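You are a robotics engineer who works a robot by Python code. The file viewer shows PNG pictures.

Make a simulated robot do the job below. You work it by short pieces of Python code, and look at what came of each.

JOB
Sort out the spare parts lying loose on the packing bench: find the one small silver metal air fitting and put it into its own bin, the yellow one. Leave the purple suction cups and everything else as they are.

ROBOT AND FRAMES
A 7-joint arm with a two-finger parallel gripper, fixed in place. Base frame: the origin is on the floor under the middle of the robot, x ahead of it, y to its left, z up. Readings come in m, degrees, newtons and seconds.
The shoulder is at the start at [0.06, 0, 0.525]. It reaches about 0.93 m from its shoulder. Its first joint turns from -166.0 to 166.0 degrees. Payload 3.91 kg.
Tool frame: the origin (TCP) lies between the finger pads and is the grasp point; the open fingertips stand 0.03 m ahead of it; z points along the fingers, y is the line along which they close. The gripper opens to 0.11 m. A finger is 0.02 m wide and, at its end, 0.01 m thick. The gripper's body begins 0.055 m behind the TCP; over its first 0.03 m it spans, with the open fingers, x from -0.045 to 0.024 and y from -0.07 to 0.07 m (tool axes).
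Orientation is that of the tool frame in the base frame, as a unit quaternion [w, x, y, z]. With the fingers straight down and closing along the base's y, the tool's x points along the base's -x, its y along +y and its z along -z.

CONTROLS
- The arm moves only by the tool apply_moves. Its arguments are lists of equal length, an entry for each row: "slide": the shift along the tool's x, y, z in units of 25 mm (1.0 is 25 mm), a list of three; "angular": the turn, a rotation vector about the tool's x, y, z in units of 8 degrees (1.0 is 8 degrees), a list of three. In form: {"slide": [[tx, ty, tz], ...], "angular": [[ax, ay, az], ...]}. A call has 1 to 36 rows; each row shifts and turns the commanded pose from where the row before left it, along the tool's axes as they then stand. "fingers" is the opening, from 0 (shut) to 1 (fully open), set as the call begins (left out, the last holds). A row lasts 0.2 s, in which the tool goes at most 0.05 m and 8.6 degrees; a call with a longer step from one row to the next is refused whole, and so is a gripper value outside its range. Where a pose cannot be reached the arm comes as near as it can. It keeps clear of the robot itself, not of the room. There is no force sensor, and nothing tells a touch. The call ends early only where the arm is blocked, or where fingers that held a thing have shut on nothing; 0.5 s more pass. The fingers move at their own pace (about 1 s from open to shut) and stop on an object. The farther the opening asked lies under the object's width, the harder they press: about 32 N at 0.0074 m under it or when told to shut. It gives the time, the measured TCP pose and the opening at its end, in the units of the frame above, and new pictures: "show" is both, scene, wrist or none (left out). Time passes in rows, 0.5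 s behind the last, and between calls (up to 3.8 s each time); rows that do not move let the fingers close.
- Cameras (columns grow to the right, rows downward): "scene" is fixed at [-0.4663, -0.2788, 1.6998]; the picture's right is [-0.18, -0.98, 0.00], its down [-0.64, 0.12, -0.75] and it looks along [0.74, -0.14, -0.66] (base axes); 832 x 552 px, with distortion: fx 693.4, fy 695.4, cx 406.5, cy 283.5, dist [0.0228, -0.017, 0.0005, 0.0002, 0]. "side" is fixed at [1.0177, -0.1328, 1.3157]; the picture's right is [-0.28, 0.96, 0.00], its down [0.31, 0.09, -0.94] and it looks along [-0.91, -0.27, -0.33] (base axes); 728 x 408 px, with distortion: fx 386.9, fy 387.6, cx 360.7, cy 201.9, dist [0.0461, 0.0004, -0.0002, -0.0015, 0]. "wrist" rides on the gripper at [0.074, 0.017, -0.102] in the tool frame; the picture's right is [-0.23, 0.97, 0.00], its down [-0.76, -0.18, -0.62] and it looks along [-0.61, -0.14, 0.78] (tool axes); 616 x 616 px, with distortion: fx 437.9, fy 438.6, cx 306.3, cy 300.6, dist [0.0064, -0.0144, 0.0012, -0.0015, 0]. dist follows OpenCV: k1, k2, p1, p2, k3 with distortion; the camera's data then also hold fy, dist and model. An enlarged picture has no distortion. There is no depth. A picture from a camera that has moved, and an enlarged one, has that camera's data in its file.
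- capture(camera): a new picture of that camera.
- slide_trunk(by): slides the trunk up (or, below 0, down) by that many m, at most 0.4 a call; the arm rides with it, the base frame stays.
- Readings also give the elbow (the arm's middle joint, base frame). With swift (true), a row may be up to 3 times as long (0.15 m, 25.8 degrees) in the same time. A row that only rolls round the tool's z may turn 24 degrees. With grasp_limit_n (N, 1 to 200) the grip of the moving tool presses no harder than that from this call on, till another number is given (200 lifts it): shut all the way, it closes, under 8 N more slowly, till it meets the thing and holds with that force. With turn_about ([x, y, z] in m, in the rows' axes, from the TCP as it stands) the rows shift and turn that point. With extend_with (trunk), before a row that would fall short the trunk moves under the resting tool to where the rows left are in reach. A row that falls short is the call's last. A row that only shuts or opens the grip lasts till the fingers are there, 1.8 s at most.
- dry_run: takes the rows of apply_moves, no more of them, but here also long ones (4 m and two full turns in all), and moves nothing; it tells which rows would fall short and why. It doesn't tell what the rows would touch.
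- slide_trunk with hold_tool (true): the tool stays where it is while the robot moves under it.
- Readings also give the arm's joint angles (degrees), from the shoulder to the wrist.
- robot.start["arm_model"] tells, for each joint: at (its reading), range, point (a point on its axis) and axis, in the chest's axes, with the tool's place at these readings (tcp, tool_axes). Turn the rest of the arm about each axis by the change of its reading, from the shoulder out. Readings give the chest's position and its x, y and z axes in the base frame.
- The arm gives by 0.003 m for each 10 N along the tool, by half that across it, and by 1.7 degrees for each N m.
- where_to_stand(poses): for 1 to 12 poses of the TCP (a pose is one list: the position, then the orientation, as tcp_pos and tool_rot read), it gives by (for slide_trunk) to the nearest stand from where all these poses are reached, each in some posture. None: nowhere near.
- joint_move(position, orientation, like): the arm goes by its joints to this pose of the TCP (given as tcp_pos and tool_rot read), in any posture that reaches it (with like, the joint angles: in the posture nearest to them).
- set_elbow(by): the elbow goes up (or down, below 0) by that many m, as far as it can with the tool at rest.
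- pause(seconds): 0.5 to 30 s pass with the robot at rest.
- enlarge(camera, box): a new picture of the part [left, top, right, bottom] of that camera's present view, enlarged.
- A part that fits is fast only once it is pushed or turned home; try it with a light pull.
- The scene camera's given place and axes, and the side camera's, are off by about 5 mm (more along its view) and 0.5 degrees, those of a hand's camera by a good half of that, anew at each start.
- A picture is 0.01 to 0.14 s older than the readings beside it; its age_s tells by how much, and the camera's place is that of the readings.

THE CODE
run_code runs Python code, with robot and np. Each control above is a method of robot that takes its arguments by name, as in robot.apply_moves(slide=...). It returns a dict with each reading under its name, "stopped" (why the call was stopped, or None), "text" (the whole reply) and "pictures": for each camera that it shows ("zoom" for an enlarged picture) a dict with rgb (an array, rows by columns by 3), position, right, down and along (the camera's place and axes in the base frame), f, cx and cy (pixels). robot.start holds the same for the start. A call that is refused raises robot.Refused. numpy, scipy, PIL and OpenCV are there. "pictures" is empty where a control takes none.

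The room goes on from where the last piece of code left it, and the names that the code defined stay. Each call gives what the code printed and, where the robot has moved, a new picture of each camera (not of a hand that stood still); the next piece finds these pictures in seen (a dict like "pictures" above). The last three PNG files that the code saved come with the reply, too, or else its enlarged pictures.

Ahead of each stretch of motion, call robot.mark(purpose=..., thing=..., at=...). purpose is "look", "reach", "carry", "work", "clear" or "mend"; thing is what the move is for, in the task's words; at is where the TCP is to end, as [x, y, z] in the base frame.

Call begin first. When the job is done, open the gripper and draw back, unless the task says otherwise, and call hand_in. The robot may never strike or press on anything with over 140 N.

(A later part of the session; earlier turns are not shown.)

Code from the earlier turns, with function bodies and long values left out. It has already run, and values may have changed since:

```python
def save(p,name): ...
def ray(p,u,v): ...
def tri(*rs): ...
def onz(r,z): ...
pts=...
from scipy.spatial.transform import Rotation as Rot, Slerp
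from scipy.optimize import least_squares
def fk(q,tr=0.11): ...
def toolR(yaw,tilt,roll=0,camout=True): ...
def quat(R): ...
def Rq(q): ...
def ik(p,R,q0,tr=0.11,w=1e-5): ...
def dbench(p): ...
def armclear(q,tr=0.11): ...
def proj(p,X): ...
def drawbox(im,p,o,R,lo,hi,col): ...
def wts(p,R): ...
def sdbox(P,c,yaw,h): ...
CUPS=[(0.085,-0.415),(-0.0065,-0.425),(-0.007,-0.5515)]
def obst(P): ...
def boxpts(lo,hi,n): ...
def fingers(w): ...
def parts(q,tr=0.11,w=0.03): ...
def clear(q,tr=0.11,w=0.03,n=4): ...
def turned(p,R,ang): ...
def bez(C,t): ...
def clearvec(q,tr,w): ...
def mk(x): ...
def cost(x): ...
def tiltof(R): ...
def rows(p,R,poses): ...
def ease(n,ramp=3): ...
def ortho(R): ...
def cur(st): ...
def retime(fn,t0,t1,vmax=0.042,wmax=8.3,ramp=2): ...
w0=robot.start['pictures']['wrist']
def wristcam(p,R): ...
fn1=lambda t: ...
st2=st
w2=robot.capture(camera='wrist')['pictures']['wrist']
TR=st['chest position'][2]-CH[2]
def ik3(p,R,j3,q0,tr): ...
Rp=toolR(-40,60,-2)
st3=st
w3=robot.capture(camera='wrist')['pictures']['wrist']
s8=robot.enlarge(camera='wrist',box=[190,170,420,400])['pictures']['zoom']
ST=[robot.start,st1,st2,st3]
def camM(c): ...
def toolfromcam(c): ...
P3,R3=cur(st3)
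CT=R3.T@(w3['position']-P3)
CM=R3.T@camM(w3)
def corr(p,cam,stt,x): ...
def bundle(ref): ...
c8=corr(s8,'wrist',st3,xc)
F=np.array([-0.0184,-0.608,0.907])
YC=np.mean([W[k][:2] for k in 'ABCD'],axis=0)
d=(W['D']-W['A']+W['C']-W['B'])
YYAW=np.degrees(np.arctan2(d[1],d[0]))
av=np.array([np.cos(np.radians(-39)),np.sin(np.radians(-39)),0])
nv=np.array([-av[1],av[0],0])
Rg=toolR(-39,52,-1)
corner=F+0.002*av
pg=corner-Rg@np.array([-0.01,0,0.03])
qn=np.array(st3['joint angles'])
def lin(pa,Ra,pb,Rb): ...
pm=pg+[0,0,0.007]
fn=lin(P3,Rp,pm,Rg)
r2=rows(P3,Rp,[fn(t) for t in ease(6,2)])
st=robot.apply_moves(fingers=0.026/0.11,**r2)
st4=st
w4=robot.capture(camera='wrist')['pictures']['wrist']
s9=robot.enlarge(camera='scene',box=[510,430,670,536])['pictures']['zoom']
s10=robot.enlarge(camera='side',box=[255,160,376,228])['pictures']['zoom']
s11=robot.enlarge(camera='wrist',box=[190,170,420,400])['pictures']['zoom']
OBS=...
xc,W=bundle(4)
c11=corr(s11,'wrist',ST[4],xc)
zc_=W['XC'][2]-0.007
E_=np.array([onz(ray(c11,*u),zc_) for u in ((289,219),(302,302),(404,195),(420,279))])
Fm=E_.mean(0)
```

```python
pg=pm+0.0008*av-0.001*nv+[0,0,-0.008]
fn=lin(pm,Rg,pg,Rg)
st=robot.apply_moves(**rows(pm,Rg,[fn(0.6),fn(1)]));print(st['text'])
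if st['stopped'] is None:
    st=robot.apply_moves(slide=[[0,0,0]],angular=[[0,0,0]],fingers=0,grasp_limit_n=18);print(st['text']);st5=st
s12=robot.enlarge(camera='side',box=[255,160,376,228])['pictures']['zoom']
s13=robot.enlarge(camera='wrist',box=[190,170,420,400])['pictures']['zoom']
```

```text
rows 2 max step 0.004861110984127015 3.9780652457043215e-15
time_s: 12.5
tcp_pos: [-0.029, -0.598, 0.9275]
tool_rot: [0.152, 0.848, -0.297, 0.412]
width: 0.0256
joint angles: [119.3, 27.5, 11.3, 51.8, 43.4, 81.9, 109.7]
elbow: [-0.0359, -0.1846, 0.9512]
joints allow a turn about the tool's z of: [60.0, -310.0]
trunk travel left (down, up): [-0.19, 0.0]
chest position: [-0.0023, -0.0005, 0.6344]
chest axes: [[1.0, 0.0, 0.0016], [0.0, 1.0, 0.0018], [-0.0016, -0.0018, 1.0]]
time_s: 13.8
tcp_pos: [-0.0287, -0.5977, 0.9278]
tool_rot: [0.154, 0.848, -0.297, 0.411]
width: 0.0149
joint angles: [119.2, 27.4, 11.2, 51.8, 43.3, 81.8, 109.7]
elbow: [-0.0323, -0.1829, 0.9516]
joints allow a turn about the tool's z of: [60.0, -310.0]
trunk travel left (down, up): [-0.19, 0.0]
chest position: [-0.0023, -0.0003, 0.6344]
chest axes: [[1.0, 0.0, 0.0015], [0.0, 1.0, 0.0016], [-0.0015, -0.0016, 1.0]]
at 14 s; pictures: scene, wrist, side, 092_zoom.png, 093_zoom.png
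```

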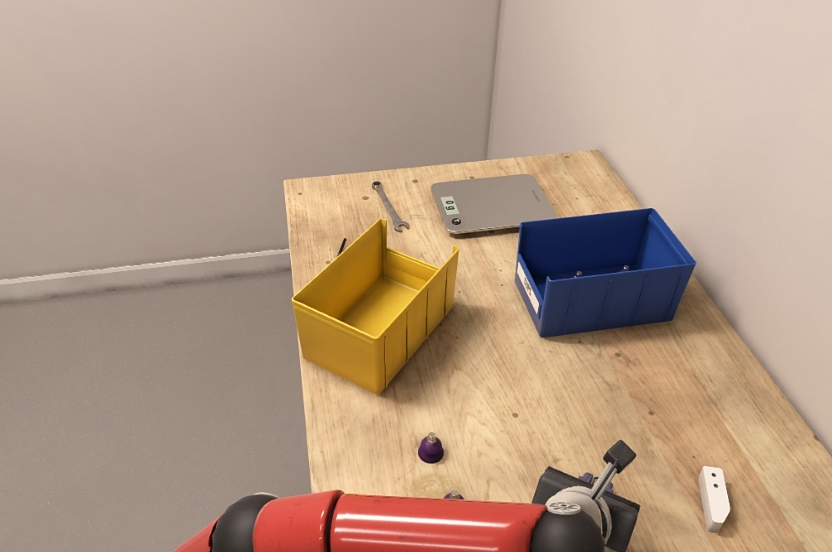

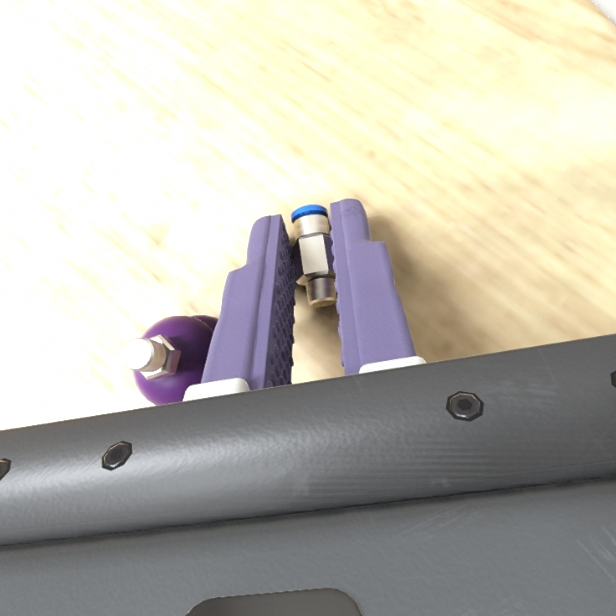

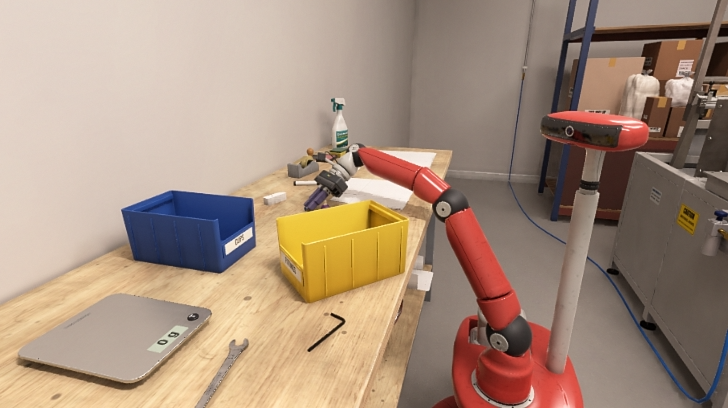

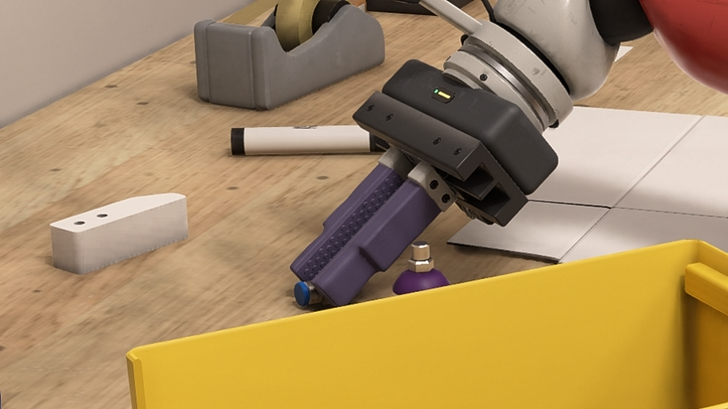

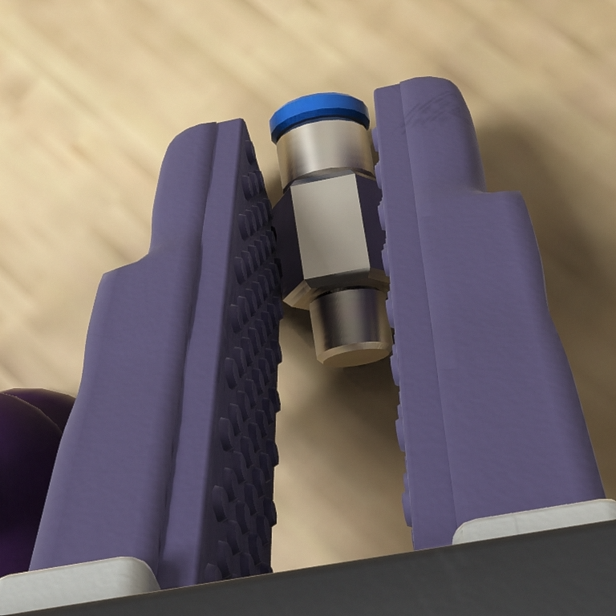

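```python
FT=Rg.T@(Fm-pg);print('fitting in tool',FT)
YC=np.mean([W[k][:2] for k in 'ABCD'],axis=0);d=(W['D']-W['A']+W['C']-W['B']);YYAW=np.degrees(np.arctan2(d[1],d[0]));print(YC,YYAW)
ya=np.array([np.cos(np.radians(YYAW)),np.sin(np.radians(YYAW))]);yn=np.array([-ya[1],ya[0]])
def pose6(v):
    R=toolR(*v[3:]);return v[:3]-R@FT,R
top=np.r_[YC+0.025*ya,1.055,YYAW,50,0]
end=np.r_[YC+0.035*ya,0.92,YYAW,27,0]
C2=[np.r_[Fm,-39,52,-1],np.r_[Fm+[0.012,-0.010,0.09],-40,62,-1],np.array([0.10,-0.54,1.13,-45,66,0]),np.array([0.30,-0.41,1.14,YYAW,60,0]),top]
fn2=lambda t:pose6(bez(C2,t))
fn3=lambda t:pose6(top+(end-top)*t)
for dj in (-15,0,35):
    q=np.array(st5['joint angles']);print('drift',dj)
    for t in list(np.linspace(0,1,13))+[1.25,1.5,1.75,2]:
        p,R=fn2(t) if t<=1 else fn3(t-1)
        q=ik3(p,R,11+dj*min(t,1),q,TR);print(round(t,2),p+R@FT,q.round(0),clear(q,TR,w=0.015,n=3))
r3=rows(pg,Rg,retime(fn2,0,1,vmax=0.035,ramp=3)+retime(fn3,0,1,vmax=0.025));print(robot.dry_run(**r3)['text'])
```

```text
fitting in tool [-0.0073  0.0001  0.0251]
[ 0.3203 -0.3821] -42.122333611205434
drift -15
0.0 [-0.0186 -0.6091  0.9061] [119.  28.  11.  51.  43.  82. 110.] [(0.0007, 'fing', 'bench'), (0.0122, 'fing', 'cups'), (0.0252, 'fore', 'bench')]
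0.08 [-0.0107 -0.6088  0.9376] [118.  28.  10.  46.  46.  84. 113.] [(0.0216, 'fing', 'cups'), (0.0264, 'fore', 'bench'), (0.0264, 'upper', 'bench')]
0.17 [ 0.005  -0.6017  0.9705] [117.  27.   8.  44.  49.  84. 116.] [(0.0335, 'upper', 'bench'), (0.0355, 'fore', 'bench'), (0.0438, 'fing', 'cups')]
0.25 [ 0.0278 -0.5886  1.0029] [115.  24.   7.  44.  50.  84. 119.] [(0.0488, 'upper', 'bench'), (0.0515, 'fore', 'bench'), (0.0758, 'fing', 'cups')]
0.33 [ 0.0572 -0.5703  1.0329] [112.  20.   6.  45.  51.  83. 123.] [(0.0676, 'upper', 'bench'), (0.0724, 'fore', 'bench'), (0.1026, 'body', 'cups')]
0.42 [ 0.092  -0.548   1.0592] [108.  16.   5.  47.  50.  81. 127.] [(0.0893, 'upper', 'bench'), (0.0957, 'fore', 'bench'), (0.1355, 'body', 'cups')]
0.5 [ 0.1309 -0.5228  1.0804] [103.  12.   4.  49.  48.  80. 131.] [(0.1117, 'upper', 'bench'), (0.1182, 'fore', 'bench'), (0.1266, 'body', 'yback')]
0.58 [ 0.1723 -0.4961  1.0953] [ 97.   8.   2.  51.  45.  78. 136.] [(0.1067, 'body', 'yback'), (0.1067, 'body', 'yside'), (0.1118, 'fing', 'yside')]
0.67 [ 0.2142 -0.4694  1.1031] [ 89.   5.   1.  52.  39.  76. 142.] [(0.0844, 'fing', 'yside'), (0.095, 'body', 'yback'), (0.095, 'body', 'yside')]
0.75 [ 0.2545 -0.4445  1.1033] [ 80.   2.  -0.  54.  33.  75. 148.] [(0.0725, 'fing', 'yside'), (0.0876, 'body', 'yside'), (0.088, 'body', 'yback')]
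0.83 [ 0.2906 -0.423   1.0955] [ 71.   1.  -1.  56.  26.  73. 154.] [(0.0646, 'fing', 'yside'), (0.0833, 'body', 'yside'), (0.0858, 'body', 'yback')]
0.92 [ 0.3198 -0.4071  1.0793] [ 63.   0.  -3.  58.  20.  72. 159.] [(0.0594, 'fing', 'yside'), (0.0784, 'body', 'yback'), (0.0795, 'body', 'yside')]
1.0 [ 0.3389 -0.3988  1.055 ] [ 58.  -0.  -4.  61.  16.  71. 162.] [(0.0585, 'fing', 'yside'), (0.0668, 'body', 'yback'), (0.0693, 'body', 'yside')]
1.25 [ 0.3407 -0.4005  1.0212] [ 57.   1.  -4.  64.  14.  73. 162.] [(0.0436, 'body', 'yside'), (0.0488, 'fing', 'yside'), (0.0525, 'body', 'yback')]
1.5 [ 0.3426 -0.4022  0.9875] [ 56.   2.  -4.  66.  12.  75. 163.] [(0.0203, 'body', 'yside'), (0.0426, 'body', 'yback'), (0.0484, 'fing', 'yside')]
1.75 [ 0.3444 -0.4039  0.9537] [ 55.   4.  -4.  68.  10.  77. 164.] [(0.0149, 'body', 'yside'), (0.0383, 'body', 'yback'), (0.043, 'wrist', 'yback')]
2 [ 0.3463 -0.4055  0.92  ] [ 54.   6.  -4.  69.   8.  79. 164.] [(0.0144, 'fing', 'bench'), (0.0149, 'body', 'yside'), (0.0358, 'fore', 'yback')]
drift 0
0.0 [-0.0186 -0.6091  0.9061] [119.  28.  11.  51.  43.  82. 110.] [(0.0007, 'fing', 'bench'), (0.0122, 'fing', 'cups'), (0.0252, 'fore', 'bench')]
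0.08 [-0.0107 -0.6088  0.9376] [119.  28.  11.  46.  46.  84. 113.] [(0.0216, 'fing', 'cups'), (0.0265, 'fore', 'bench'), (0.0267, 'upper', 'bench')]
0.17 [ 0.005  -0.6017  0.9705] [118.  27.  11.  44.  47.  84. 116.] [(0.034, 'upper', 'bench'), (0.0356, 'fore', 'bench'), (0.0438, 'fing', 'cups')]
0.25 [ 0.0278 -0.5886  1.0029] [117.  24.  11.  44.  48.  83. 120.] [(0.0496, 'upper', 'bench'), (0.0518, 'fore', 'bench'), (0.0758, 'fing', 'cups')]
0.33 [ 0.0572 -0.5703  1.0329] [115.  20.  11.  45.  49.  82. 123.] [(0.0686, 'upper', 'bench'), (0.0729, 'fore', 'bench'), (0.1026, 'body', 'cups')]
0.42 [ 0.092  -0.548   1.0592] [112.  16.  11.  47.  48.  81. 127.] [(0.0902, 'upper', 'bench'), (0.0961, 'fore', 'bench'), (0.1355, 'body', 'cups')]
0.5 [ 0.1309 -0.5228  1.0804] [109.  12.  11.  49.  46.  79. 132.] [(0.1124, 'upper', 'bench'), (0.1185, 'fore', 'bench'), (0.1266, 'body', 'yback')]
0.58 [ 0.1723 -0.4961  1.0953] [104.   8.  11.  51.  42.  77. 137.] [(0.1067, 'body', 'yback'), (0.1067, 'body', 'yside'), (0.1118, 'fing', 'yside')]
0.67 [ 0.2142 -0.4694  1.1031] [ 98.   5.  11.  52.  38.  76. 143.] [(0.0844, 'fing', 'yside'), (0.095, 'body', 'yback'), (0.095, 'body', 'yside')]
0.75 [ 0.2545 -0.4445  1.1033] [ 90.   2.  11.  54.  32.  74. 149.] [(0.0725, 'fing', 'yside'), (0.0876, 'body', 'yside'), (0.088, 'body', 'yback')]
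0.83 [ 0.2906 -0.423   1.0955] [ 83.   1.  11.  56.  25.  73. 154.] [(0.0646, 'fing', 'yside'), (0.0833, 'body', 'yside'), (0.0858, 'body', 'yback')]
0.92 [ 0.3198 -0.4071  1.0793] [ 77.   0.  11.  58.  20.  72. 159.] [(0.0594, 'fing', 'yside'), (0.0784, 'body', 'yback'), (0.0795, 'body', 'yside')]
1.0 [ 0.3389 -0.3988  1.055 ] [ 73.  -0.  11.  61.  16.  71. 162.] [(0.0585, 'fing', 'yside'), (0.0668, 'body', 'yback'), (0.0693, 'body', 'yside')]
1.25 [ 0.3407 -0.4005  1.0212] [ 72.   1.  11.  64.  13.  73. 163.] [(0.0436, 'body', 'yside'), (0.0488, 'fing', 'yside'), (0.0525, 'body', 'yback')]
1.5 [ 0.3426 -0.4022  0.9875] [ 70.   2.  11.  66.  10.  75. 164.] [(0.0203, 'body', 'yside'), (0.0426, 'body', 'yback'), (0.0484, 'fing', 'yside')]
1.75 [ 0.3444 -0.4039  0.9537] [ 69.   4.  11.  68.   8.  77. 165.] [(0.0149, 'body', 'yside'), (0.0383, 'body', 'yback'), (0.043, 'wrist', 'yback')]
2 [ 0.3463 -0.4055  0.92  ] [ 67.   6.  11.  69.   5.  79. 166.] [(0.0144, 'fing', 'bench'), (0.0149, 'body', 'yside'), (0.0358, 'wrist', 'yside')]
drift 35
0.0 [-0.0186 -0.6091  0.9061] [119.  28.  11.  51.  43.  82. 110.] [(0.0007, 'fing', 'bench'), (0.0122, 'fing', 'cups'), (0.0252, 'fore', 'bench')]
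0.08 [-0.0107 -0.6088  0.9376] [120.  29.  14.  46.  44.  83. 113.] [(0.0216, 'fing', 'cups'), (0.0266, 'fore', 'bench'), (0.0274, 'upper', 'bench')]
0.17 [ 0.005  -0.6017  0.9705] [121.  27.  17.  44.  44.  83. 117.] [(0.035, 'upper', 'bench'), (0.0358, 'fore', 'bench'), (0.0438, 'fing', 'cups')]
0.25 [ 0.0278 -0.5886  1.0029] [121.  25.  20.  44.  43.  82. 121.] [(0.0508, 'upper', 'bench'), (0.0521, 'fore', 'bench'), (0.0758, 'fing', 'cups')]
0.33 [ 0.0572 -0.5703  1.0329] [121.  21.  23.  45.  43.  80. 125.] [(0.0703, 'upper', 'bench'), (0.0732, 'fore', 'bench'), (0.1026, 'body', 'cups')]
0.42 [ 0.092  -0.548   1.0592] [121.  17.  26.  47.  41.  79. 129.] [(0.0916, 'upper', 'bench'), (0.0962, 'fore', 'bench'), (0.1355, 'body', 'cups')]
0.5 [ 0.1309 -0.5228  1.0804] [120.  13.  28.  49.  39.  77. 134.] [(0.1131, 'upper', 'bench'), (0.1184, 'fore', 'bench'), (0.1266, 'body', 'yback')]
0.58 [ 0.1723 -0.4961  1.0953] [119.   9.  31.  51.  37.  76. 139.] [(0.1067, 'body', 'yback'), (0.1067, 'body', 'yside'), (0.1118, 'fing', 'yside')]
0.67 [ 0.2142 -0.4694  1.1031] [117.   5.  34.  52.  33.  75. 144.] [(0.0844, 'fing', 'yside'), (0.095, 'body', 'yback'), (0.095, 'body', 'yside')]
0.75 [ 0.2545 -0.4445  1.1033] [114.   3.  37.  54.  29.  74. 150.] [(0.0725, 'fing', 'yside'), (0.0876, 'body', 'yside'), (0.088, 'body', 'yback')]
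0.83 [ 0.2906 -0.423   1.0955] [111.   1.  40.  56.  24.  73. 155.] [(0.0646, 'fing', 'yside'), (0.0833, 'body', 'yside'), (0.0858, 'body', 'yback')]
0.92 [ 0.3198 -0.4071  1.0793] [109.   0.  43.  58.  20.  72. 159.] [(0.0594, 'fing', 'yside'), (0.0784, 'body', 'yback'), (0.0795, 'body', 'yside')]
1.0 [ 0.3389 -0.3988  1.055 ] [108.  -0.  46.  61.  16.  71. 162.] [(0.0585, 'fing', 'yside'), (0.0668, 'body', 'yback'), (0.0693, 'body', 'yside')]
1.25 [ 0.3407 -0.4005  1.0212] [105.   1.  46.  64.  12.  73. 163.] [(0.0436, 'body', 'yside'), (0.0488, 'fing', 'yside'), (0.0525, 'body', 'yback')]
1.5 [ 0.3426 -0.4022  0.9875] [102.   3.  46.  66.   7.  75. 165.] [(0.0203, 'body', 'yside'), (0.0426, 'body', 'yback'), (0.0484, 'fing', 'yside')]
1.75 [ 0.3444 -0.4039  0.9537] [ 99.   5.  46.  68.   3.  77. 168.] [(0.0149, 'body', 'yside'), (0.0383, 'body', 'yback'), (0.043, 'wrist', 'yback')]
2 [ 0.3463 -0.4055  0.92  ] [ 96.   8.  46.  69.  -1.  79. 170.] [(0.0144, 'fing', 'bench'), (0.0149, 'body', 'yside'), (0.0358, 'wrist', 'yside')]
rows 26 max step 0.03442897367607355 3.8628845307079134
every row is in reach
at 14 s; pictures: scene, wrist, side
```

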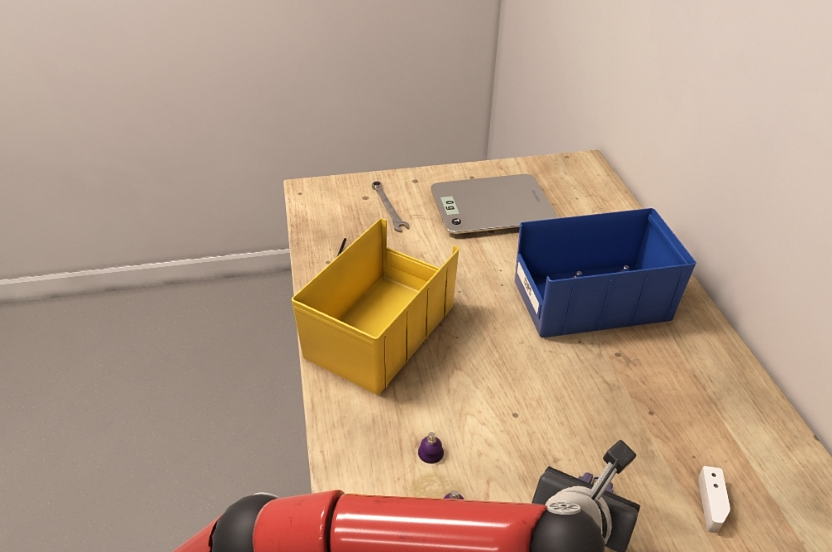

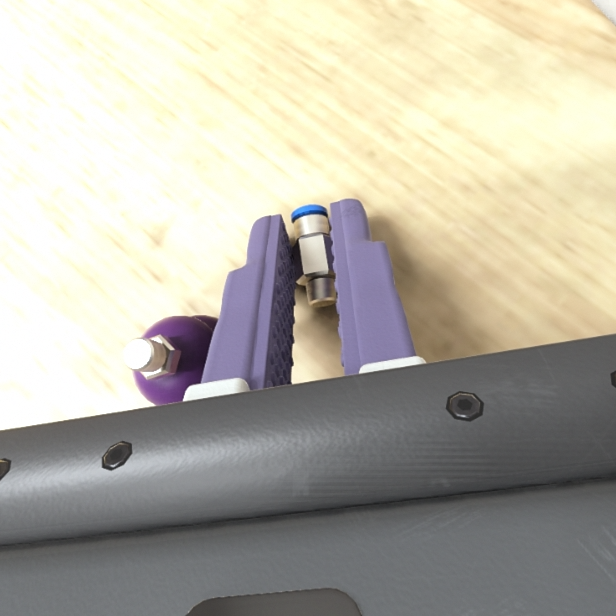

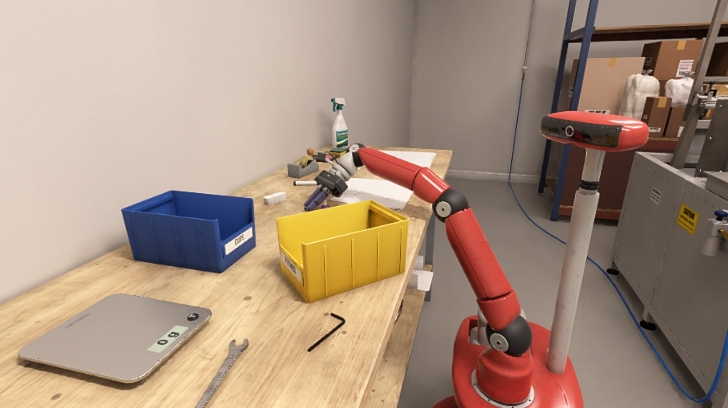

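```python
top=np.r_[YC+0.030*ya,1.0,YYAW,42,0]
C2=[np.r_[Fm,-39,52,-1],np.r_[Fm+[0.012,-0.010,0.09],-40,63,-1],np.array([0.10,-0.53,1.12,-45,65,0]),np.array([0.325,-0.39,1.14,YYAW,60,0]),top]
fn2=lambda t:pose6(bez(C2,t))
q=np.array(st5['joint angles']);worst=[]
for t in np.linspace(0.1,1,19):
    p,R=fn2(t);q=ik3(p,R,11+20*t,q,TR);worst.append(clear(q,TR,w=0.015,n=1)[0])
print(worst)
r3=rows(pg,Rg,retime(fn2,0,1,vmax=0.035,ramp=3));dr=robot.dry_run(**r3)['text'];print(dr)
assert min(worst)[0]>0.02 and dr.startswith('every')
robot.mark(purpose='carry',thing='silver metal air fitting',at=[float(v) for v in pose6(end)[0]])
st=robot.apply_moves(**r3);print(st['text']);st6=st;pt,Rt=pose6(top);print(pt)
w6=robot.capture(camera='wrist')['pictures']['wrist']
s14=robot.enlarge(camera='scene',box=[250,185,540,380])['pictures']['zoom']
s15=robot.enlarge(camera='side',box=[250,150,450,270])['pictures']['zoom']
s16=robot.enlarge(camera='wrist',box=[190,170,420,400])['pictures']['zoom']
```

```text
[(0.0237, 'fing', 'cups'), (0.036, 'fore', 'bench'), (0.0458, 'fore', 'bench'), (0.058, 'fore', 'bench'), (0.0704, 'upper', 'bench'), (0.0842, 'upper', 'bench'), (0.0986, 'upper', 'bench'), (0.1129, 'upper', 'bench'), (0.1144, 'body', 'yback'), (0.0996, 'body', 'yback'), (0.0883, 'fing', 'yside'), (0.0699, 'fing', 'yside'), (0.0582, 'fing', 'yside'), (0.0529, 'fing', 'yside'), (0.0445, 'fing', 'yside'), (0.0393, 'fing', 'yside'), (0.0417, 'fing', 'yside'), (0.0453, 'body', 'yside'), (0.0269, 'body', 'yside')]
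rows 19 max step 0.03368220460342743 3.62096097632378
every row is in reach
time_s: 15.9
tcp_pos: [0.0871, -0.525, 1.0738]
tool_rot: [0.186, 0.803, -0.307, 0.475]
width: 0.0003
joint angles: [113.0, 12.8, 12.1, 52.5, 47.9, 78.9, 126.2]
elbow: [0.0225, -0.1129, 0.994]
joints allow a turn about the tool's z of: [40.0, -300.0]
trunk travel left (down, up): [-0.191, -0.001]
chest position: [-0.0019, -0.0001, 0.6344]
chest axes: [[1.0, 0.0, 0.001], [0.0, 1.0, 0.0012], [-0.001, -0.0012, 1.0]]
stopped in row 8: the held thing left the tool; the commanded pose is now the measured one
[ 0.3342 -0.3946  1.0236]
at 16 s; pictures: scene, wrist, side, 100_zoom.png, 101_zoom.png, 102_zoom.png
```

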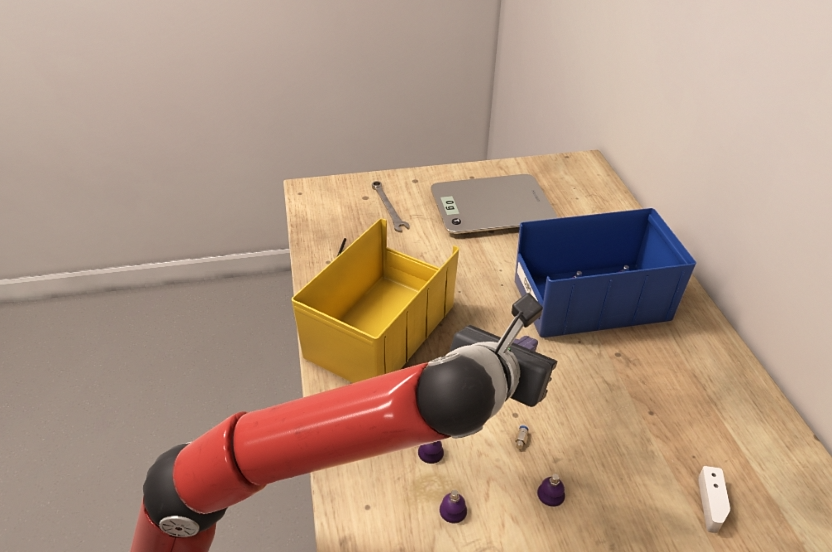

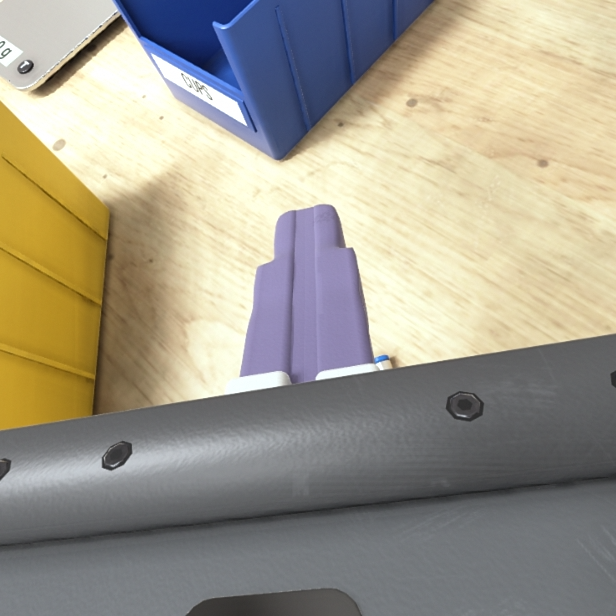

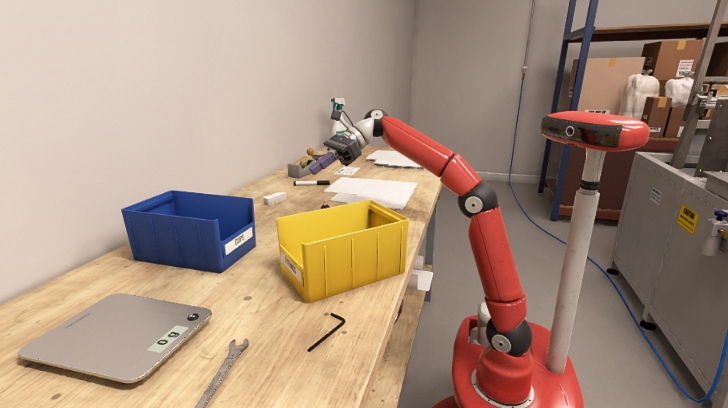

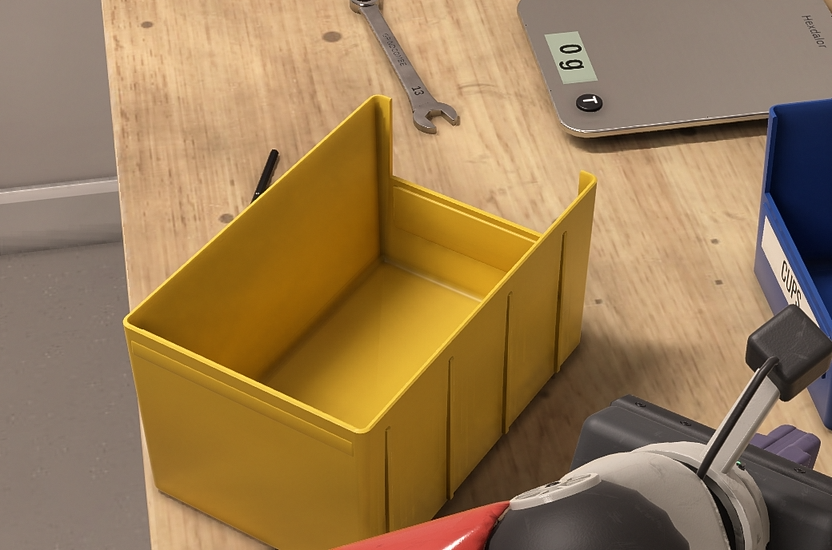

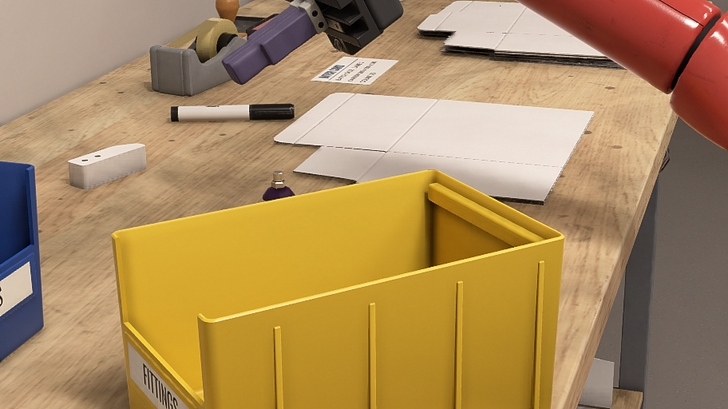

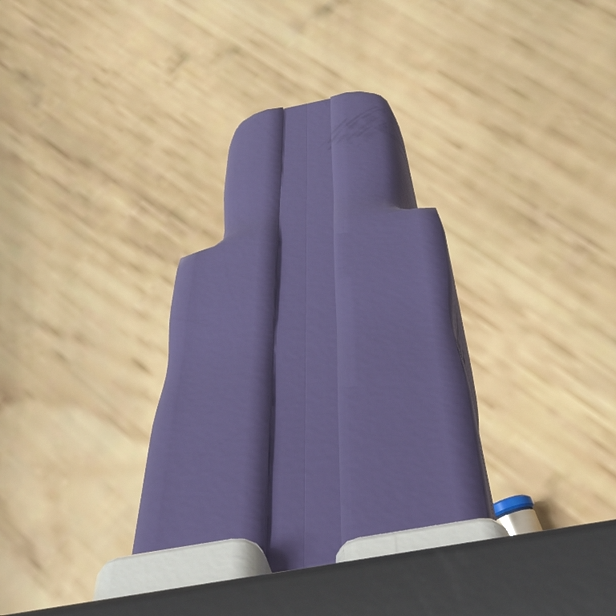

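```python
s17=robot.enlarge(camera='scene',box=[455,395,590,485])['pictures']['zoom']
s18=robot.enlarge(camera='scene',box=[300,350,832,552])['pictures']['zoom']
s19=robot.enlarge(camera='wrist',box=[330,300,433,403])['pictures']['zoom']
```

```text
at 16 s; pictures: 104_zoom.png, 105_zoom.png, 106_zoom.png
```

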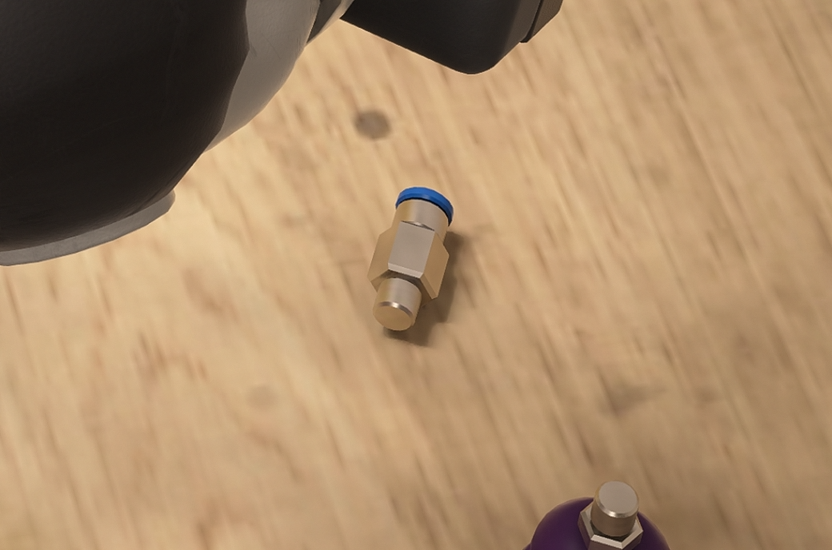

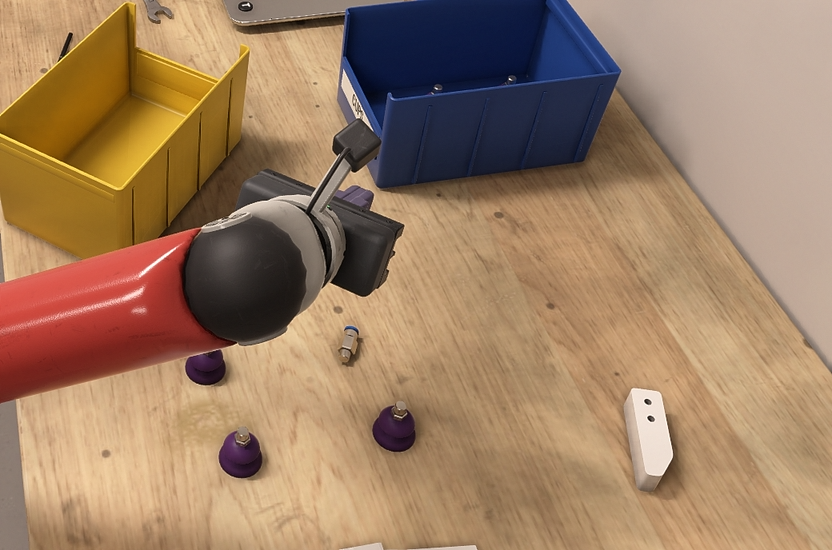

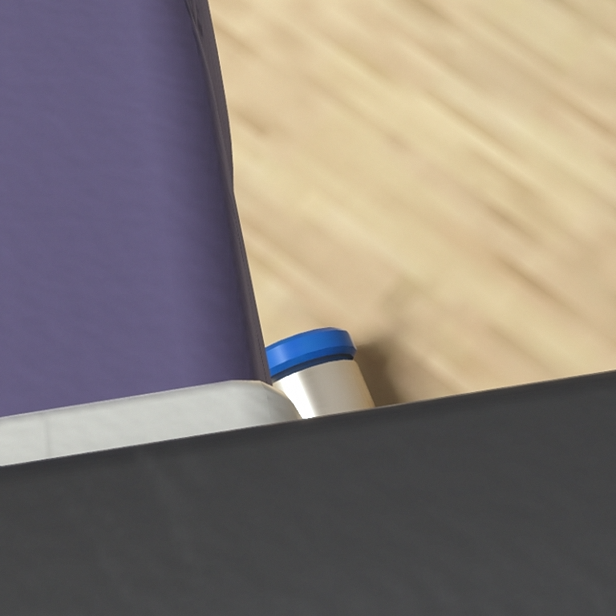

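```python
c17=corr(s17,'scene',None,xc);print('check',onz(ray(c17,372,124),0.8995),W['K1'],onz(ray(c17,617,497),0.9392),W['CUP'])
X=np.array([onz(ray(c17,*u),0.9131) for u in ((400,223),(388,263),(436,232),(424,271))]);print(X)
d=X[0]-X[1]+X[2]-X[3];print('yaw top',np.degrees(np.arctan2(d[1],d[0])))
e1,e2=onz(ray(c17,425,209),0.9061),onz(ray(c17,393,316),0.9061);d=e1-e2;print(e1,e2,np.degrees(np.arctan2(d[1],d[0])))
F2=X.mean(0);F2[2]=0.9061;print(F2)
ZB=0.8991
qc=np.array(st6['joint angles'])
for tilt in (20,25,28,32,36,40):
    R=toolR(-32,tilt,0);p=F2-R@np.array([-0.005,0,0.0245])
    for j3 in (0,15):
        q=ik3(p,R,j3,qc,TR);print(tilt,q.round(0),clear(q,TR,w=0.035,n=5))
```

```text
check [ 0.12   -0.5465  0.8995] [ 0.1207 -0.5466  0.899 ] [-0.0102 -0.5546  0.9392] [-0.0097 -0.5545  0.9392]
[[ 0.0821 -0.5399  0.9131]
 [ 0.0721 -0.534   0.9131]
 [ 0.0783 -0.5472  0.9131]
 [ 0.0686 -0.5413  0.9131]]
yaw top -30.83157454868531
[ 0.0898 -0.549   0.9061] [ 0.063  -0.5332  0.9061] -30.6523680323772
[ 0.0753 -0.5406  0.9061]
20 [ 95.  26.  -0.  40.  18. 103. 122.] [(0.0001, 'fing', 'bench'), (0.0236, 'upper', 'bench'), (0.0316, 'fore', 'bench'), (0.0389, 'body', 'cups'), (0.0431, 'fing', 'cups')]
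20 [102.  27.  15.  40.  10. 102. 126.] [(0.0001, 'fing', 'bench'), (0.0234, 'upper', 'bench'), (0.0311, 'fore', 'bench'), (0.0389, 'body', 'cups'), (0.0431, 'fing', 'cups')]
25 [ 97.  23.   0.  47.  23.  98. 120.] [(-0.0001, 'fing', 'bench'), (0.0327, 'body', 'cups'), (0.0406, 'fing', 'cups'), (0.0418, 'upper', 'bench'), (0.048, 'fore', 'bench')]
25 [105.  24.  15.  47.  16.  97. 124.] [(-0.0001, 'fing', 'bench'), (0.0327, 'body', 'cups'), (0.0406, 'fing', 'cups'), (0.0426, 'upper', 'bench'), (0.0477, 'fore', 'bench')]
28 [ 98.  22.  -0.  50.  26.  95. 119.] [(-0.0002, 'fing', 'bench'), (0.029, 'body', 'cups'), (0.0387, 'fing', 'cups'), (0.0514, 'upper', 'bench'), (0.0551, 'fore', 'bench')]
28 [107.  22.  15.  50.  19.  94. 122.] [(-0.0002, 'fing', 'bench'), (0.029, 'body', 'cups'), (0.0387, 'fing', 'cups'), (0.0526, 'upper', 'bench'), (0.0551, 'fore', 'bench')]
32 [100.  20.   0.  55.  29.  92. 117.] [(-0.0003, 'fing', 'bench'), (0.0241, 'body', 'cups'), (0.0359, 'fing', 'cups'), (0.0532, 'body', 'bench'), (0.063, 'fore', 'bench')]
32 [109.  20.  15.  55.  23.  91. 120.] [(-0.0003, 'fing', 'bench'), (0.0241, 'body', 'cups'), (0.0359, 'fing', 'cups'), (0.0532, 'body', 'bench'), (0.063, 'fore', 'bench')]
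36 [101.  18.  -0.  59.  33.  89. 114.] [(-0.0004, 'fing', 'bench'), (0.0193, 'body', 'cups'), (0.0327, 'fing', 'cups'), (0.0478, 'body', 'bench'), (0.0625, 'wrist', 'cups')]
36 [111.  19.  15.  59.  28.  87. 117.] [(-0.0004, 'fing', 'bench'), (0.0193, 'body', 'cups'), (0.0327, 'fing', 'cups'), (0.0478, 'body', 'bench'), (0.0625, 'wrist', 'cups')]
40 [103.  17.   0.  62.  37.  87. 112.] [(-0.0004, 'fing', 'bench'), (0.0147, 'body', 'cups'), (0.0292, 'fing', 'cups'), (0.0422, 'body', 'bench'), (0.059, 'wrist', 'cups')]
40 [113.  17.  15.  62.  32.  85. 114.] [(-0.0004, 'fing', 'bench'), (0.0147, 'body', 'cups'), (0.0292, 'fing', 'cups'), (0.0422, 'body', 'bench'), (0.059, 'wrist', 'cups')]
at 16 s; pictures: none, as the robot has not moved
```

```python
P6,R6=cur(st6);R6c=ortho(camM(w6)@CM.T);P6c=w6['position']-R6c@np.array([0.074,0.017,-0.102]);print(P6,P6c)
P6=(P6+P6c)/2
FT=np.array([-0.005,0,0.0245])
Rg2=toolR(-31,25,0);pg2=F2-Rg2@FT;pm2=pg2+[0,0,0.010]
f_=lin(P6+R6@FT,R6,pm2+Rg2@FT,Rg2)
def fn4(t):
    p,_=f_(t);R=f_(t**1.1)[1];return p-R@FT,R
q=qc
for t in np.linspace(0,1,7):
    q=ik3(*fn4(t),5,q,TR);print(q.round(0),clear(q,TR,w=0.032,n=3))
r4=rows(P6,R6,retime(fn4,0,1,vmax=0.02,ramp=3));dr=robot.dry_run(**r4)['text'];print(dr);assert dr.startswith('every')
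robot.mark(purpose='mend',thing='silver metal air fitting',at=[float(v) for v in pg2])
st=robot.apply_moves(fingers=0.032/0.11,**r4);print(st['text']);st7=st;print(pm2,quat(Rg2))
w7=robot.capture(camera='wrist')['pictures']['wrist']
s20=robot.enlarge(camera='scene',box=[440,370,600,476])['pictures']['zoom']
s21=robot.enlarge(camera='side',box=[265,160,386,228])['pictures']['zoom']
s22=robot.enlarge(camera='wrist',box=[170,120,420,370])['pictures']['zoom']
```

```text
[ 0.0871 -0.525   1.0738] [ 0.086  -0.5258  1.0737]
[108.  13.   5.  52.  50.  80. 126.] [(0.1058, 'upper', 'bench'), (0.1089, 'fore', 'bench'), (0.1356, 'body', 'cups')]
[108.  14.   5.  51.  47.  83. 125.] [(0.0983, 'upper', 'bench'), (0.1015, 'fore', 'bench'), (0.1215, 'body', 'cups')]
[107.  16.   5.  50.  42.  86. 124.] [(0.0873, 'upper', 'bench'), (0.0917, 'fore', 'bench'), (0.1028, 'fing', 'cups')]
[105.  18.   5.  48.  37.  90. 124.] [(0.0747, 'upper', 'bench'), (0.0798, 'fing', 'bench'), (0.0803, 'fore', 'bench')]
[104.  20.   5.  46.  32.  94. 123.] [(0.0563, 'fing', 'bench'), (0.0611, 'upper', 'bench'), (0.0675, 'fore', 'bench')]
[102.  23.   5.  44.  26.  97. 123.] [(0.033, 'fing', 'bench'), (0.0469, 'upper', 'bench'), (0.0545, 'fore', 'bench')]
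[100.  25.   5.  42.  21. 101. 122.] [(0.0099, 'fing', 'bench'), (0.0325, 'upper', 'bench'), (0.0399, 'fore', 'bench')]
rows 10 max step 0.019268861897056736 5.723183483648888
every row is in reach
time_s: 19.1
tcp_pos: [0.0705, -0.5365, 0.9397]
tool_rot: [0.055, 0.941, -0.261, 0.207]
width: 0.0318
joint angles: [100.7, 24.6, 6.9, 43.2, 19.6, 100.4, 121.7]
elbow: [0.0274, -0.187, 0.9606]
joints allow a turn about the tool's z of: [50.0, -310.0]
trunk travel left (down, up): [-0.191, -0.001]
chest position: [-0.0018, -0.0004, 0.6344]
chest axes: [[1.0, 0.0, 0.0007], [0.0, 1.0, 0.0017], [-0.0007, -0.0017, 1.0]]
[ 0.0703 -0.5376  0.9404] [0.05784097094782346, 0.9407885638067505, -0.2609037595144173, 0.2085678032714735]
at 19 s; pictures: scene, wrist, side, 110_zoom.png, 111_zoom.png, 112_zoom.png
```

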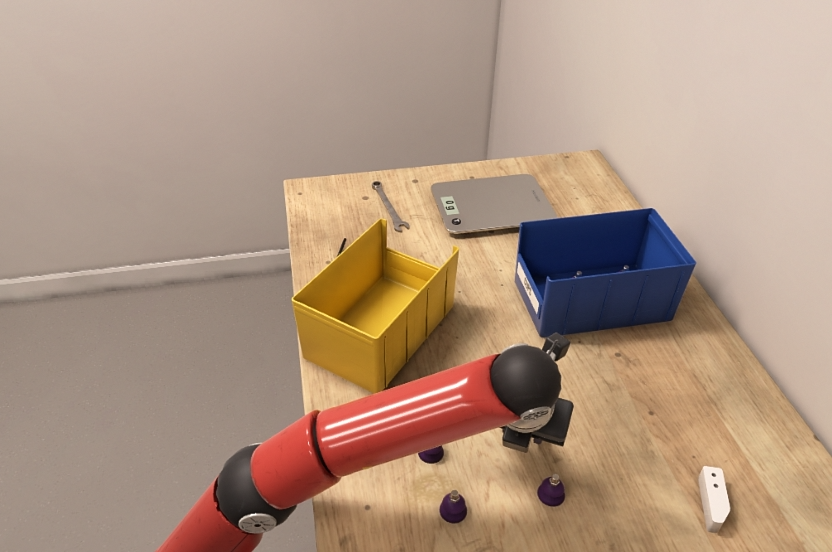

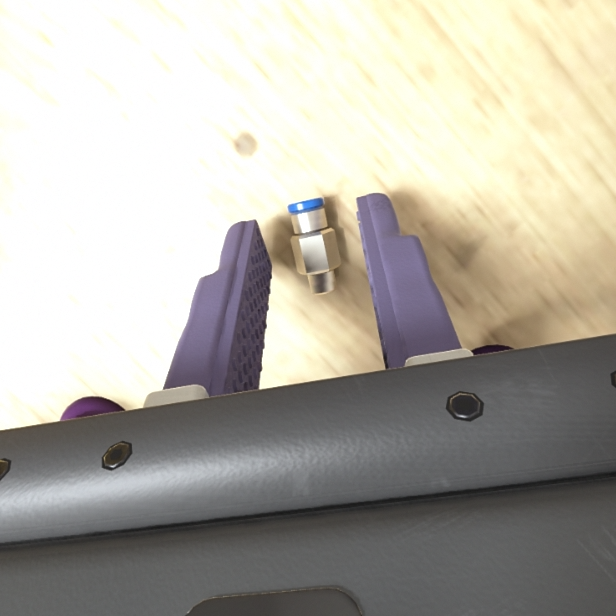

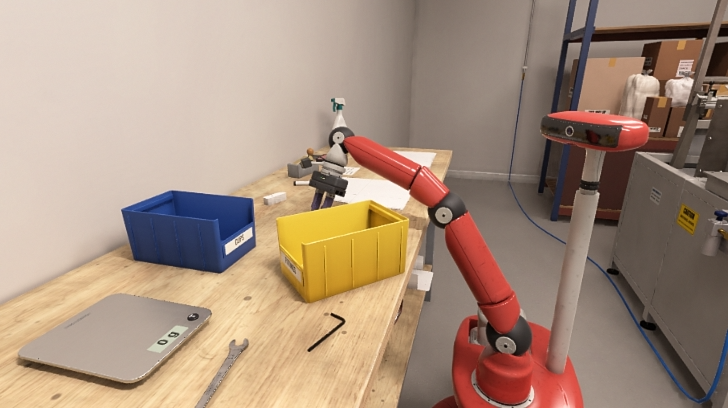

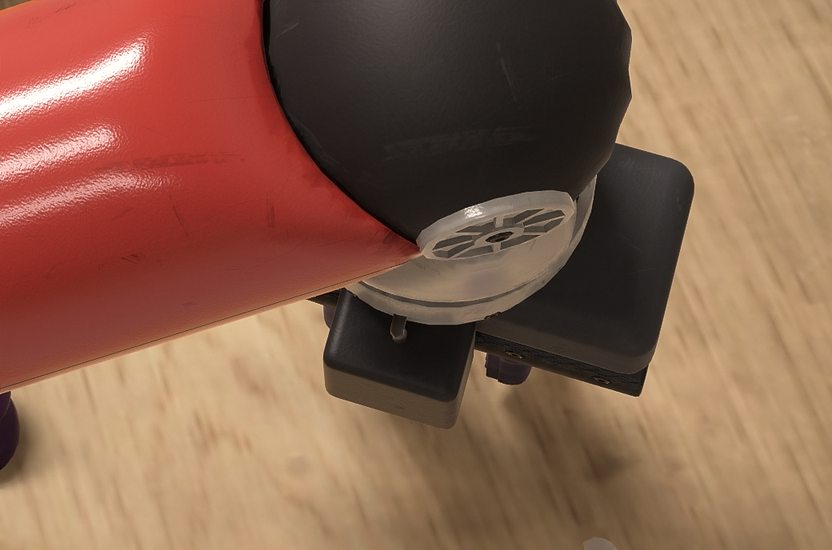

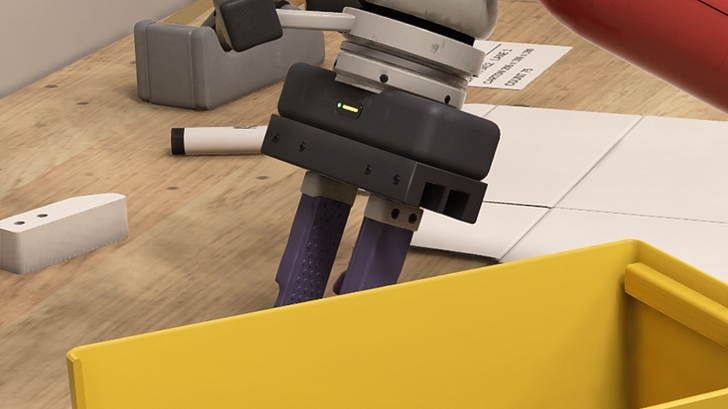

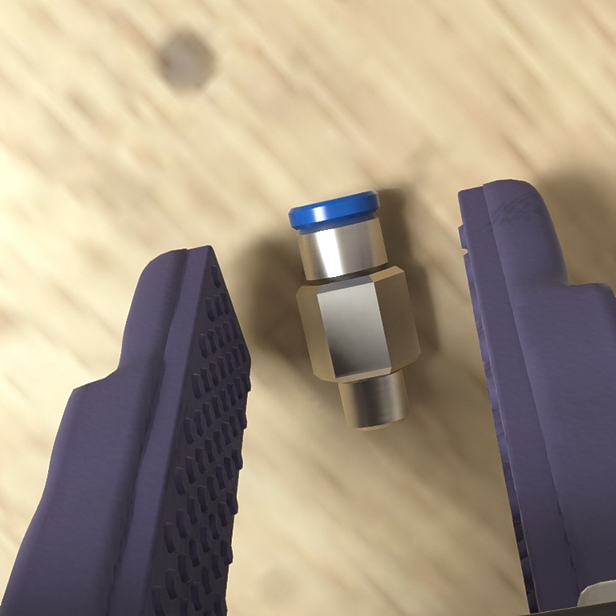

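```python
ST.append(dict(tcp_pos=list(pm2),tool_rot=st7['tool_rot'],width=st7['width']))
OBS+=[(s20,'scene',5,{'t+1':(515,354),'t+2':(602,379)}),
(s21,'side',5,{'s+2':(276,138),'s+1':(302,147),'s-1':(368,169),'s-2':(396,179)}),
(s22,'wrist',5,{'f-+':(210,245),'f--':(251,362),'f++':(458,192),'Y1':(318,294),'Y2':(335,377),'Y3':(373,282),'Y4':(392,367),'YC':(354.5,330),'K1':(187,60)}),
(s17,'scene',5,{'Y1':(400,223),'Y2':(388,263),'Y3':(436,232),'Y4':(424,271),'YC':(412,247.3),'K1':(372,124)})]
xc,W=bundle(5)
c22=corr(s22,'wrist',ST[5],xc);zc_=(W['XC'][2]+W['YC'][2])/2-0.007
E_=np.array([onz(ray(c22,*u),zc_) for u in ((296,296),(313,375),(402,273),(420,354))]);print(E_,E_.mean(0),np.linalg.norm(E_[0]-E_[2]))
Fm2=E_.mean(0);d=E_[0]-E_[1]+E_[2]-E_[3];print(np.degrees(np.arctan2(d[1],d[0])),Fm2-F2,Rg2.T@(Fm2-pg2))
R7=cur(st7)[1];print(R7,np.degrees(np.arctan2(R7[0,1],-R7[1,1])))
```

```text
side 3 f++ [2.  2.9]
wrist 0 f+- [1.2 3.6]
side 4 f++ [1.6 2.2]
cost 21.311549101530186 
 [[ 0.0009  0.0005 -0.0012 -0.0021  0.0058  0.0048]
 [ 0.0057  0.0017  0.0019 -0.0019  0.0023  0.004 ]
 [ 0.0002 -0.0026  0.0012 -0.0015 -0.0016  0.0031]] [ 0.023   0.0252  0.046  -0.0643 -0.0232  0.0009  0.0097  0.0296] 
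 [[ 0.0001 -0.0003  0.0014 -0.0003  0.0001 -0.0001]
 [ 0.0002 -0.0002  0.0002 -0.0002  0.0001 -0.0004]
 [ 0.0013  0.0001  0.0017 -0.0016  0.0019 -0.0017]
 [-0.0001 -0.0003  0.0001  0.0012  0.0001  0.0026]
 [ 0.0001  0.0008  0.0008 -0.0013 -0.0007 -0.0005]
 [-0.     -0.     -0.     -0.0006 -0.0011  0.0014]]
A [ 0.2843 -0.2501  1.0252] [0.0022 0.0013 0.0017]
Ab [ 0.285  -0.2551  0.8991] [0.002  0.0013 0.0018]
B [ 0.1854 -0.3586  1.0243] [0.0021 0.0013 0.0018]
C [ 0.3567 -0.5132  1.0241] [0.0021 0.0014 0.0017]
CUP [-0.0095 -0.5539  0.94  ] [0.0005 0.0003 0.0007]
Cb [ 0.3561 -0.5099  0.9008] [0.002  0.0015 0.0019]
D [ 0.4554 -0.4055  1.024 ] [0.0022 0.0014 0.0016]
H1 [-0.0333 -0.7606  0.9245] [0.0007 0.0006 0.0008]
H2 [-0.0482 -0.7552  0.9246] [0.0007 0.0006 0.0008]
K1 [ 0.1202 -0.5462  0.9   ] [0.0004 0.0002 0.0009]
K2 [ 0.0894 -0.7383  0.9013] [0.0011 0.0012 0.0017]
X1 [-0.0107 -0.6093  0.9124] [0.0007 0.0004 0.0014]
X2 [-0.0204 -0.6016  0.9132] [0.0006 0.0004 0.0012]
X3 [-0.0163 -0.6153  0.9139] [0.0007 0.0005 0.0014]
X4 [-0.0261 -0.6075  0.9153] [0.0005 0.0004 0.0012]
XC [-0.0186 -0.6083  0.9141] [0.0005 0.0003 0.0008]
Y1 [ 0.0825 -0.5395  0.9135] [0.0003 0.0002 0.0008]
Y2 [ 0.0723 -0.5334  0.9138] [0.0003 0.0002 0.0008]
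Y3 [ 0.0785 -0.5464  0.9139] [0.0002 0.0002 0.0008]
Y4 [ 0.0681 -0.5404  0.9147] [0.0002 0.0002 0.0008]
YC [ 0.0754 -0.54    0.9139] [0.0002 0.0002 0.0008]
[[ 0.0844 -0.5359  0.907 ]
 [ 0.0742 -0.5297  0.907 ]
 [ 0.0765 -0.5494  0.907 ]
 [ 0.066  -0.5435  0.907 ]] [ 0.0753 -0.5396  0.907 ] 0.01573275554080109
-30.368491403881052 [-0.      0.001   0.0009] [-0.0051 -0.0008  0.0235]
[[ 0.7779 -0.5142  0.3611]
 [-0.4687 -0.8576 -0.2117]
 [ 0.4185 -0.0045 -0.9082]] -30.94712180587117
at 19 s; pictures: none, as the robot has not moved
```

```python
ZB=0.900
av=np.array([np.cos(np.radians(-31)),np.sin(np.radians(-31)),0]);nv=np.array([-av[1],av[0],0])
pg2=pm2+[0,0,-0.0088]-0.0008*av+0.0008*nv
FT=Rg2.T@(Fm2-pg2);print(FT)
fn=lin(pm2,Rg2,pg2,Rg2)
st=robot.apply_moves(**rows(pm2,Rg2,[fn(0.6),fn(1)]));print(st['tcp_pos'],st['stopped']);assert st['stopped'] is None
st=robot.apply_moves(slide=[[0,0,0]],angular=[[0,0,0]],fingers=0,grasp_limit_n=14);print(st['text']);st8=st
g1=robot.enlarge(camera='wrist',box=[235,170,395,330])['pictures']['zoom']
assert 0.012<st['width']<0.017
robot.mark(purpose='carry',thing='silver metal air fitting',at=[float(v) for v in pose6(end)[0]])
lift=np.r_[Fm2+[0.001,0.001,0.015],-31,29,0];pl,Rl=pose6(lift);fn=lin(pg2,Rg2,pl,Rl)
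st=robot.apply_moves(**rows(pg2,Rg2,[fn(0.25),fn(0.65),fn(1)]));print(st['text']);st9=st
g2=robot.enlarge(camera='wrist',box=[235,170,395,330])['pictures']['zoom']
g3=robot.enlarge(camera='side',box=[265,160,386,228])['pictures']['zoom']
```

```text
[-0.0049 -0.      0.0249]
rows 2 max step 0.005323457523076575 5.529659175832057e-15
[0.0685, -0.5351, 0.9313] None
time_s: 21.2
tcp_pos: [0.0684, -0.5349, 0.9313]
tool_rot: [0.057, 0.941, -0.261, 0.208]
width: 0.015
joint angles: [101.0, 23.0, 6.7, 47.3, 19.8, 97.9, 120.6]
elbow: [0.0276, -0.1773, 0.9646]
joints allow a turn about the tool's z of: [50.0, -310.0]
trunk travel left (down, up): [-0.191, -0.001]
chest position: [-0.0019, -0.0003, 0.6344]
chest axes: [[1.0, 0.0, 0.0009], [0.0, 1.0, 0.0016], [-0.0009, -0.0016, 1.0]]
rows 3 max step 0.0058572395089108555 1.599999999999998
time_s: 22.2
tcp_pos: [0.0686, -0.5333, 0.9464]
tool_rot: [0.065, 0.934, -0.258, 0.24]
width: 0.015
joint angles: [102.8, 22.6, 7.2, 46.5, 23.5, 97.8, 120.4]
elbow: [0.0274, -0.1745, 0.9667]
joints allow a turn about the tool's z of: [50.0, -310.0]
trunk travel left (down, up): [-0.191, -0.001]
chest position: [-0.0018, -0.0004, 0.6344]
chest axes: [[1.0, 0.0, 0.0009], [0.0, 1.0, 0.0017], [-0.0009, -0.0017, 1.0]]
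at 22 s; pictures: scene, wrist, side, 116_zoom.png, 118_zoom.png, 119_zoom.png
```

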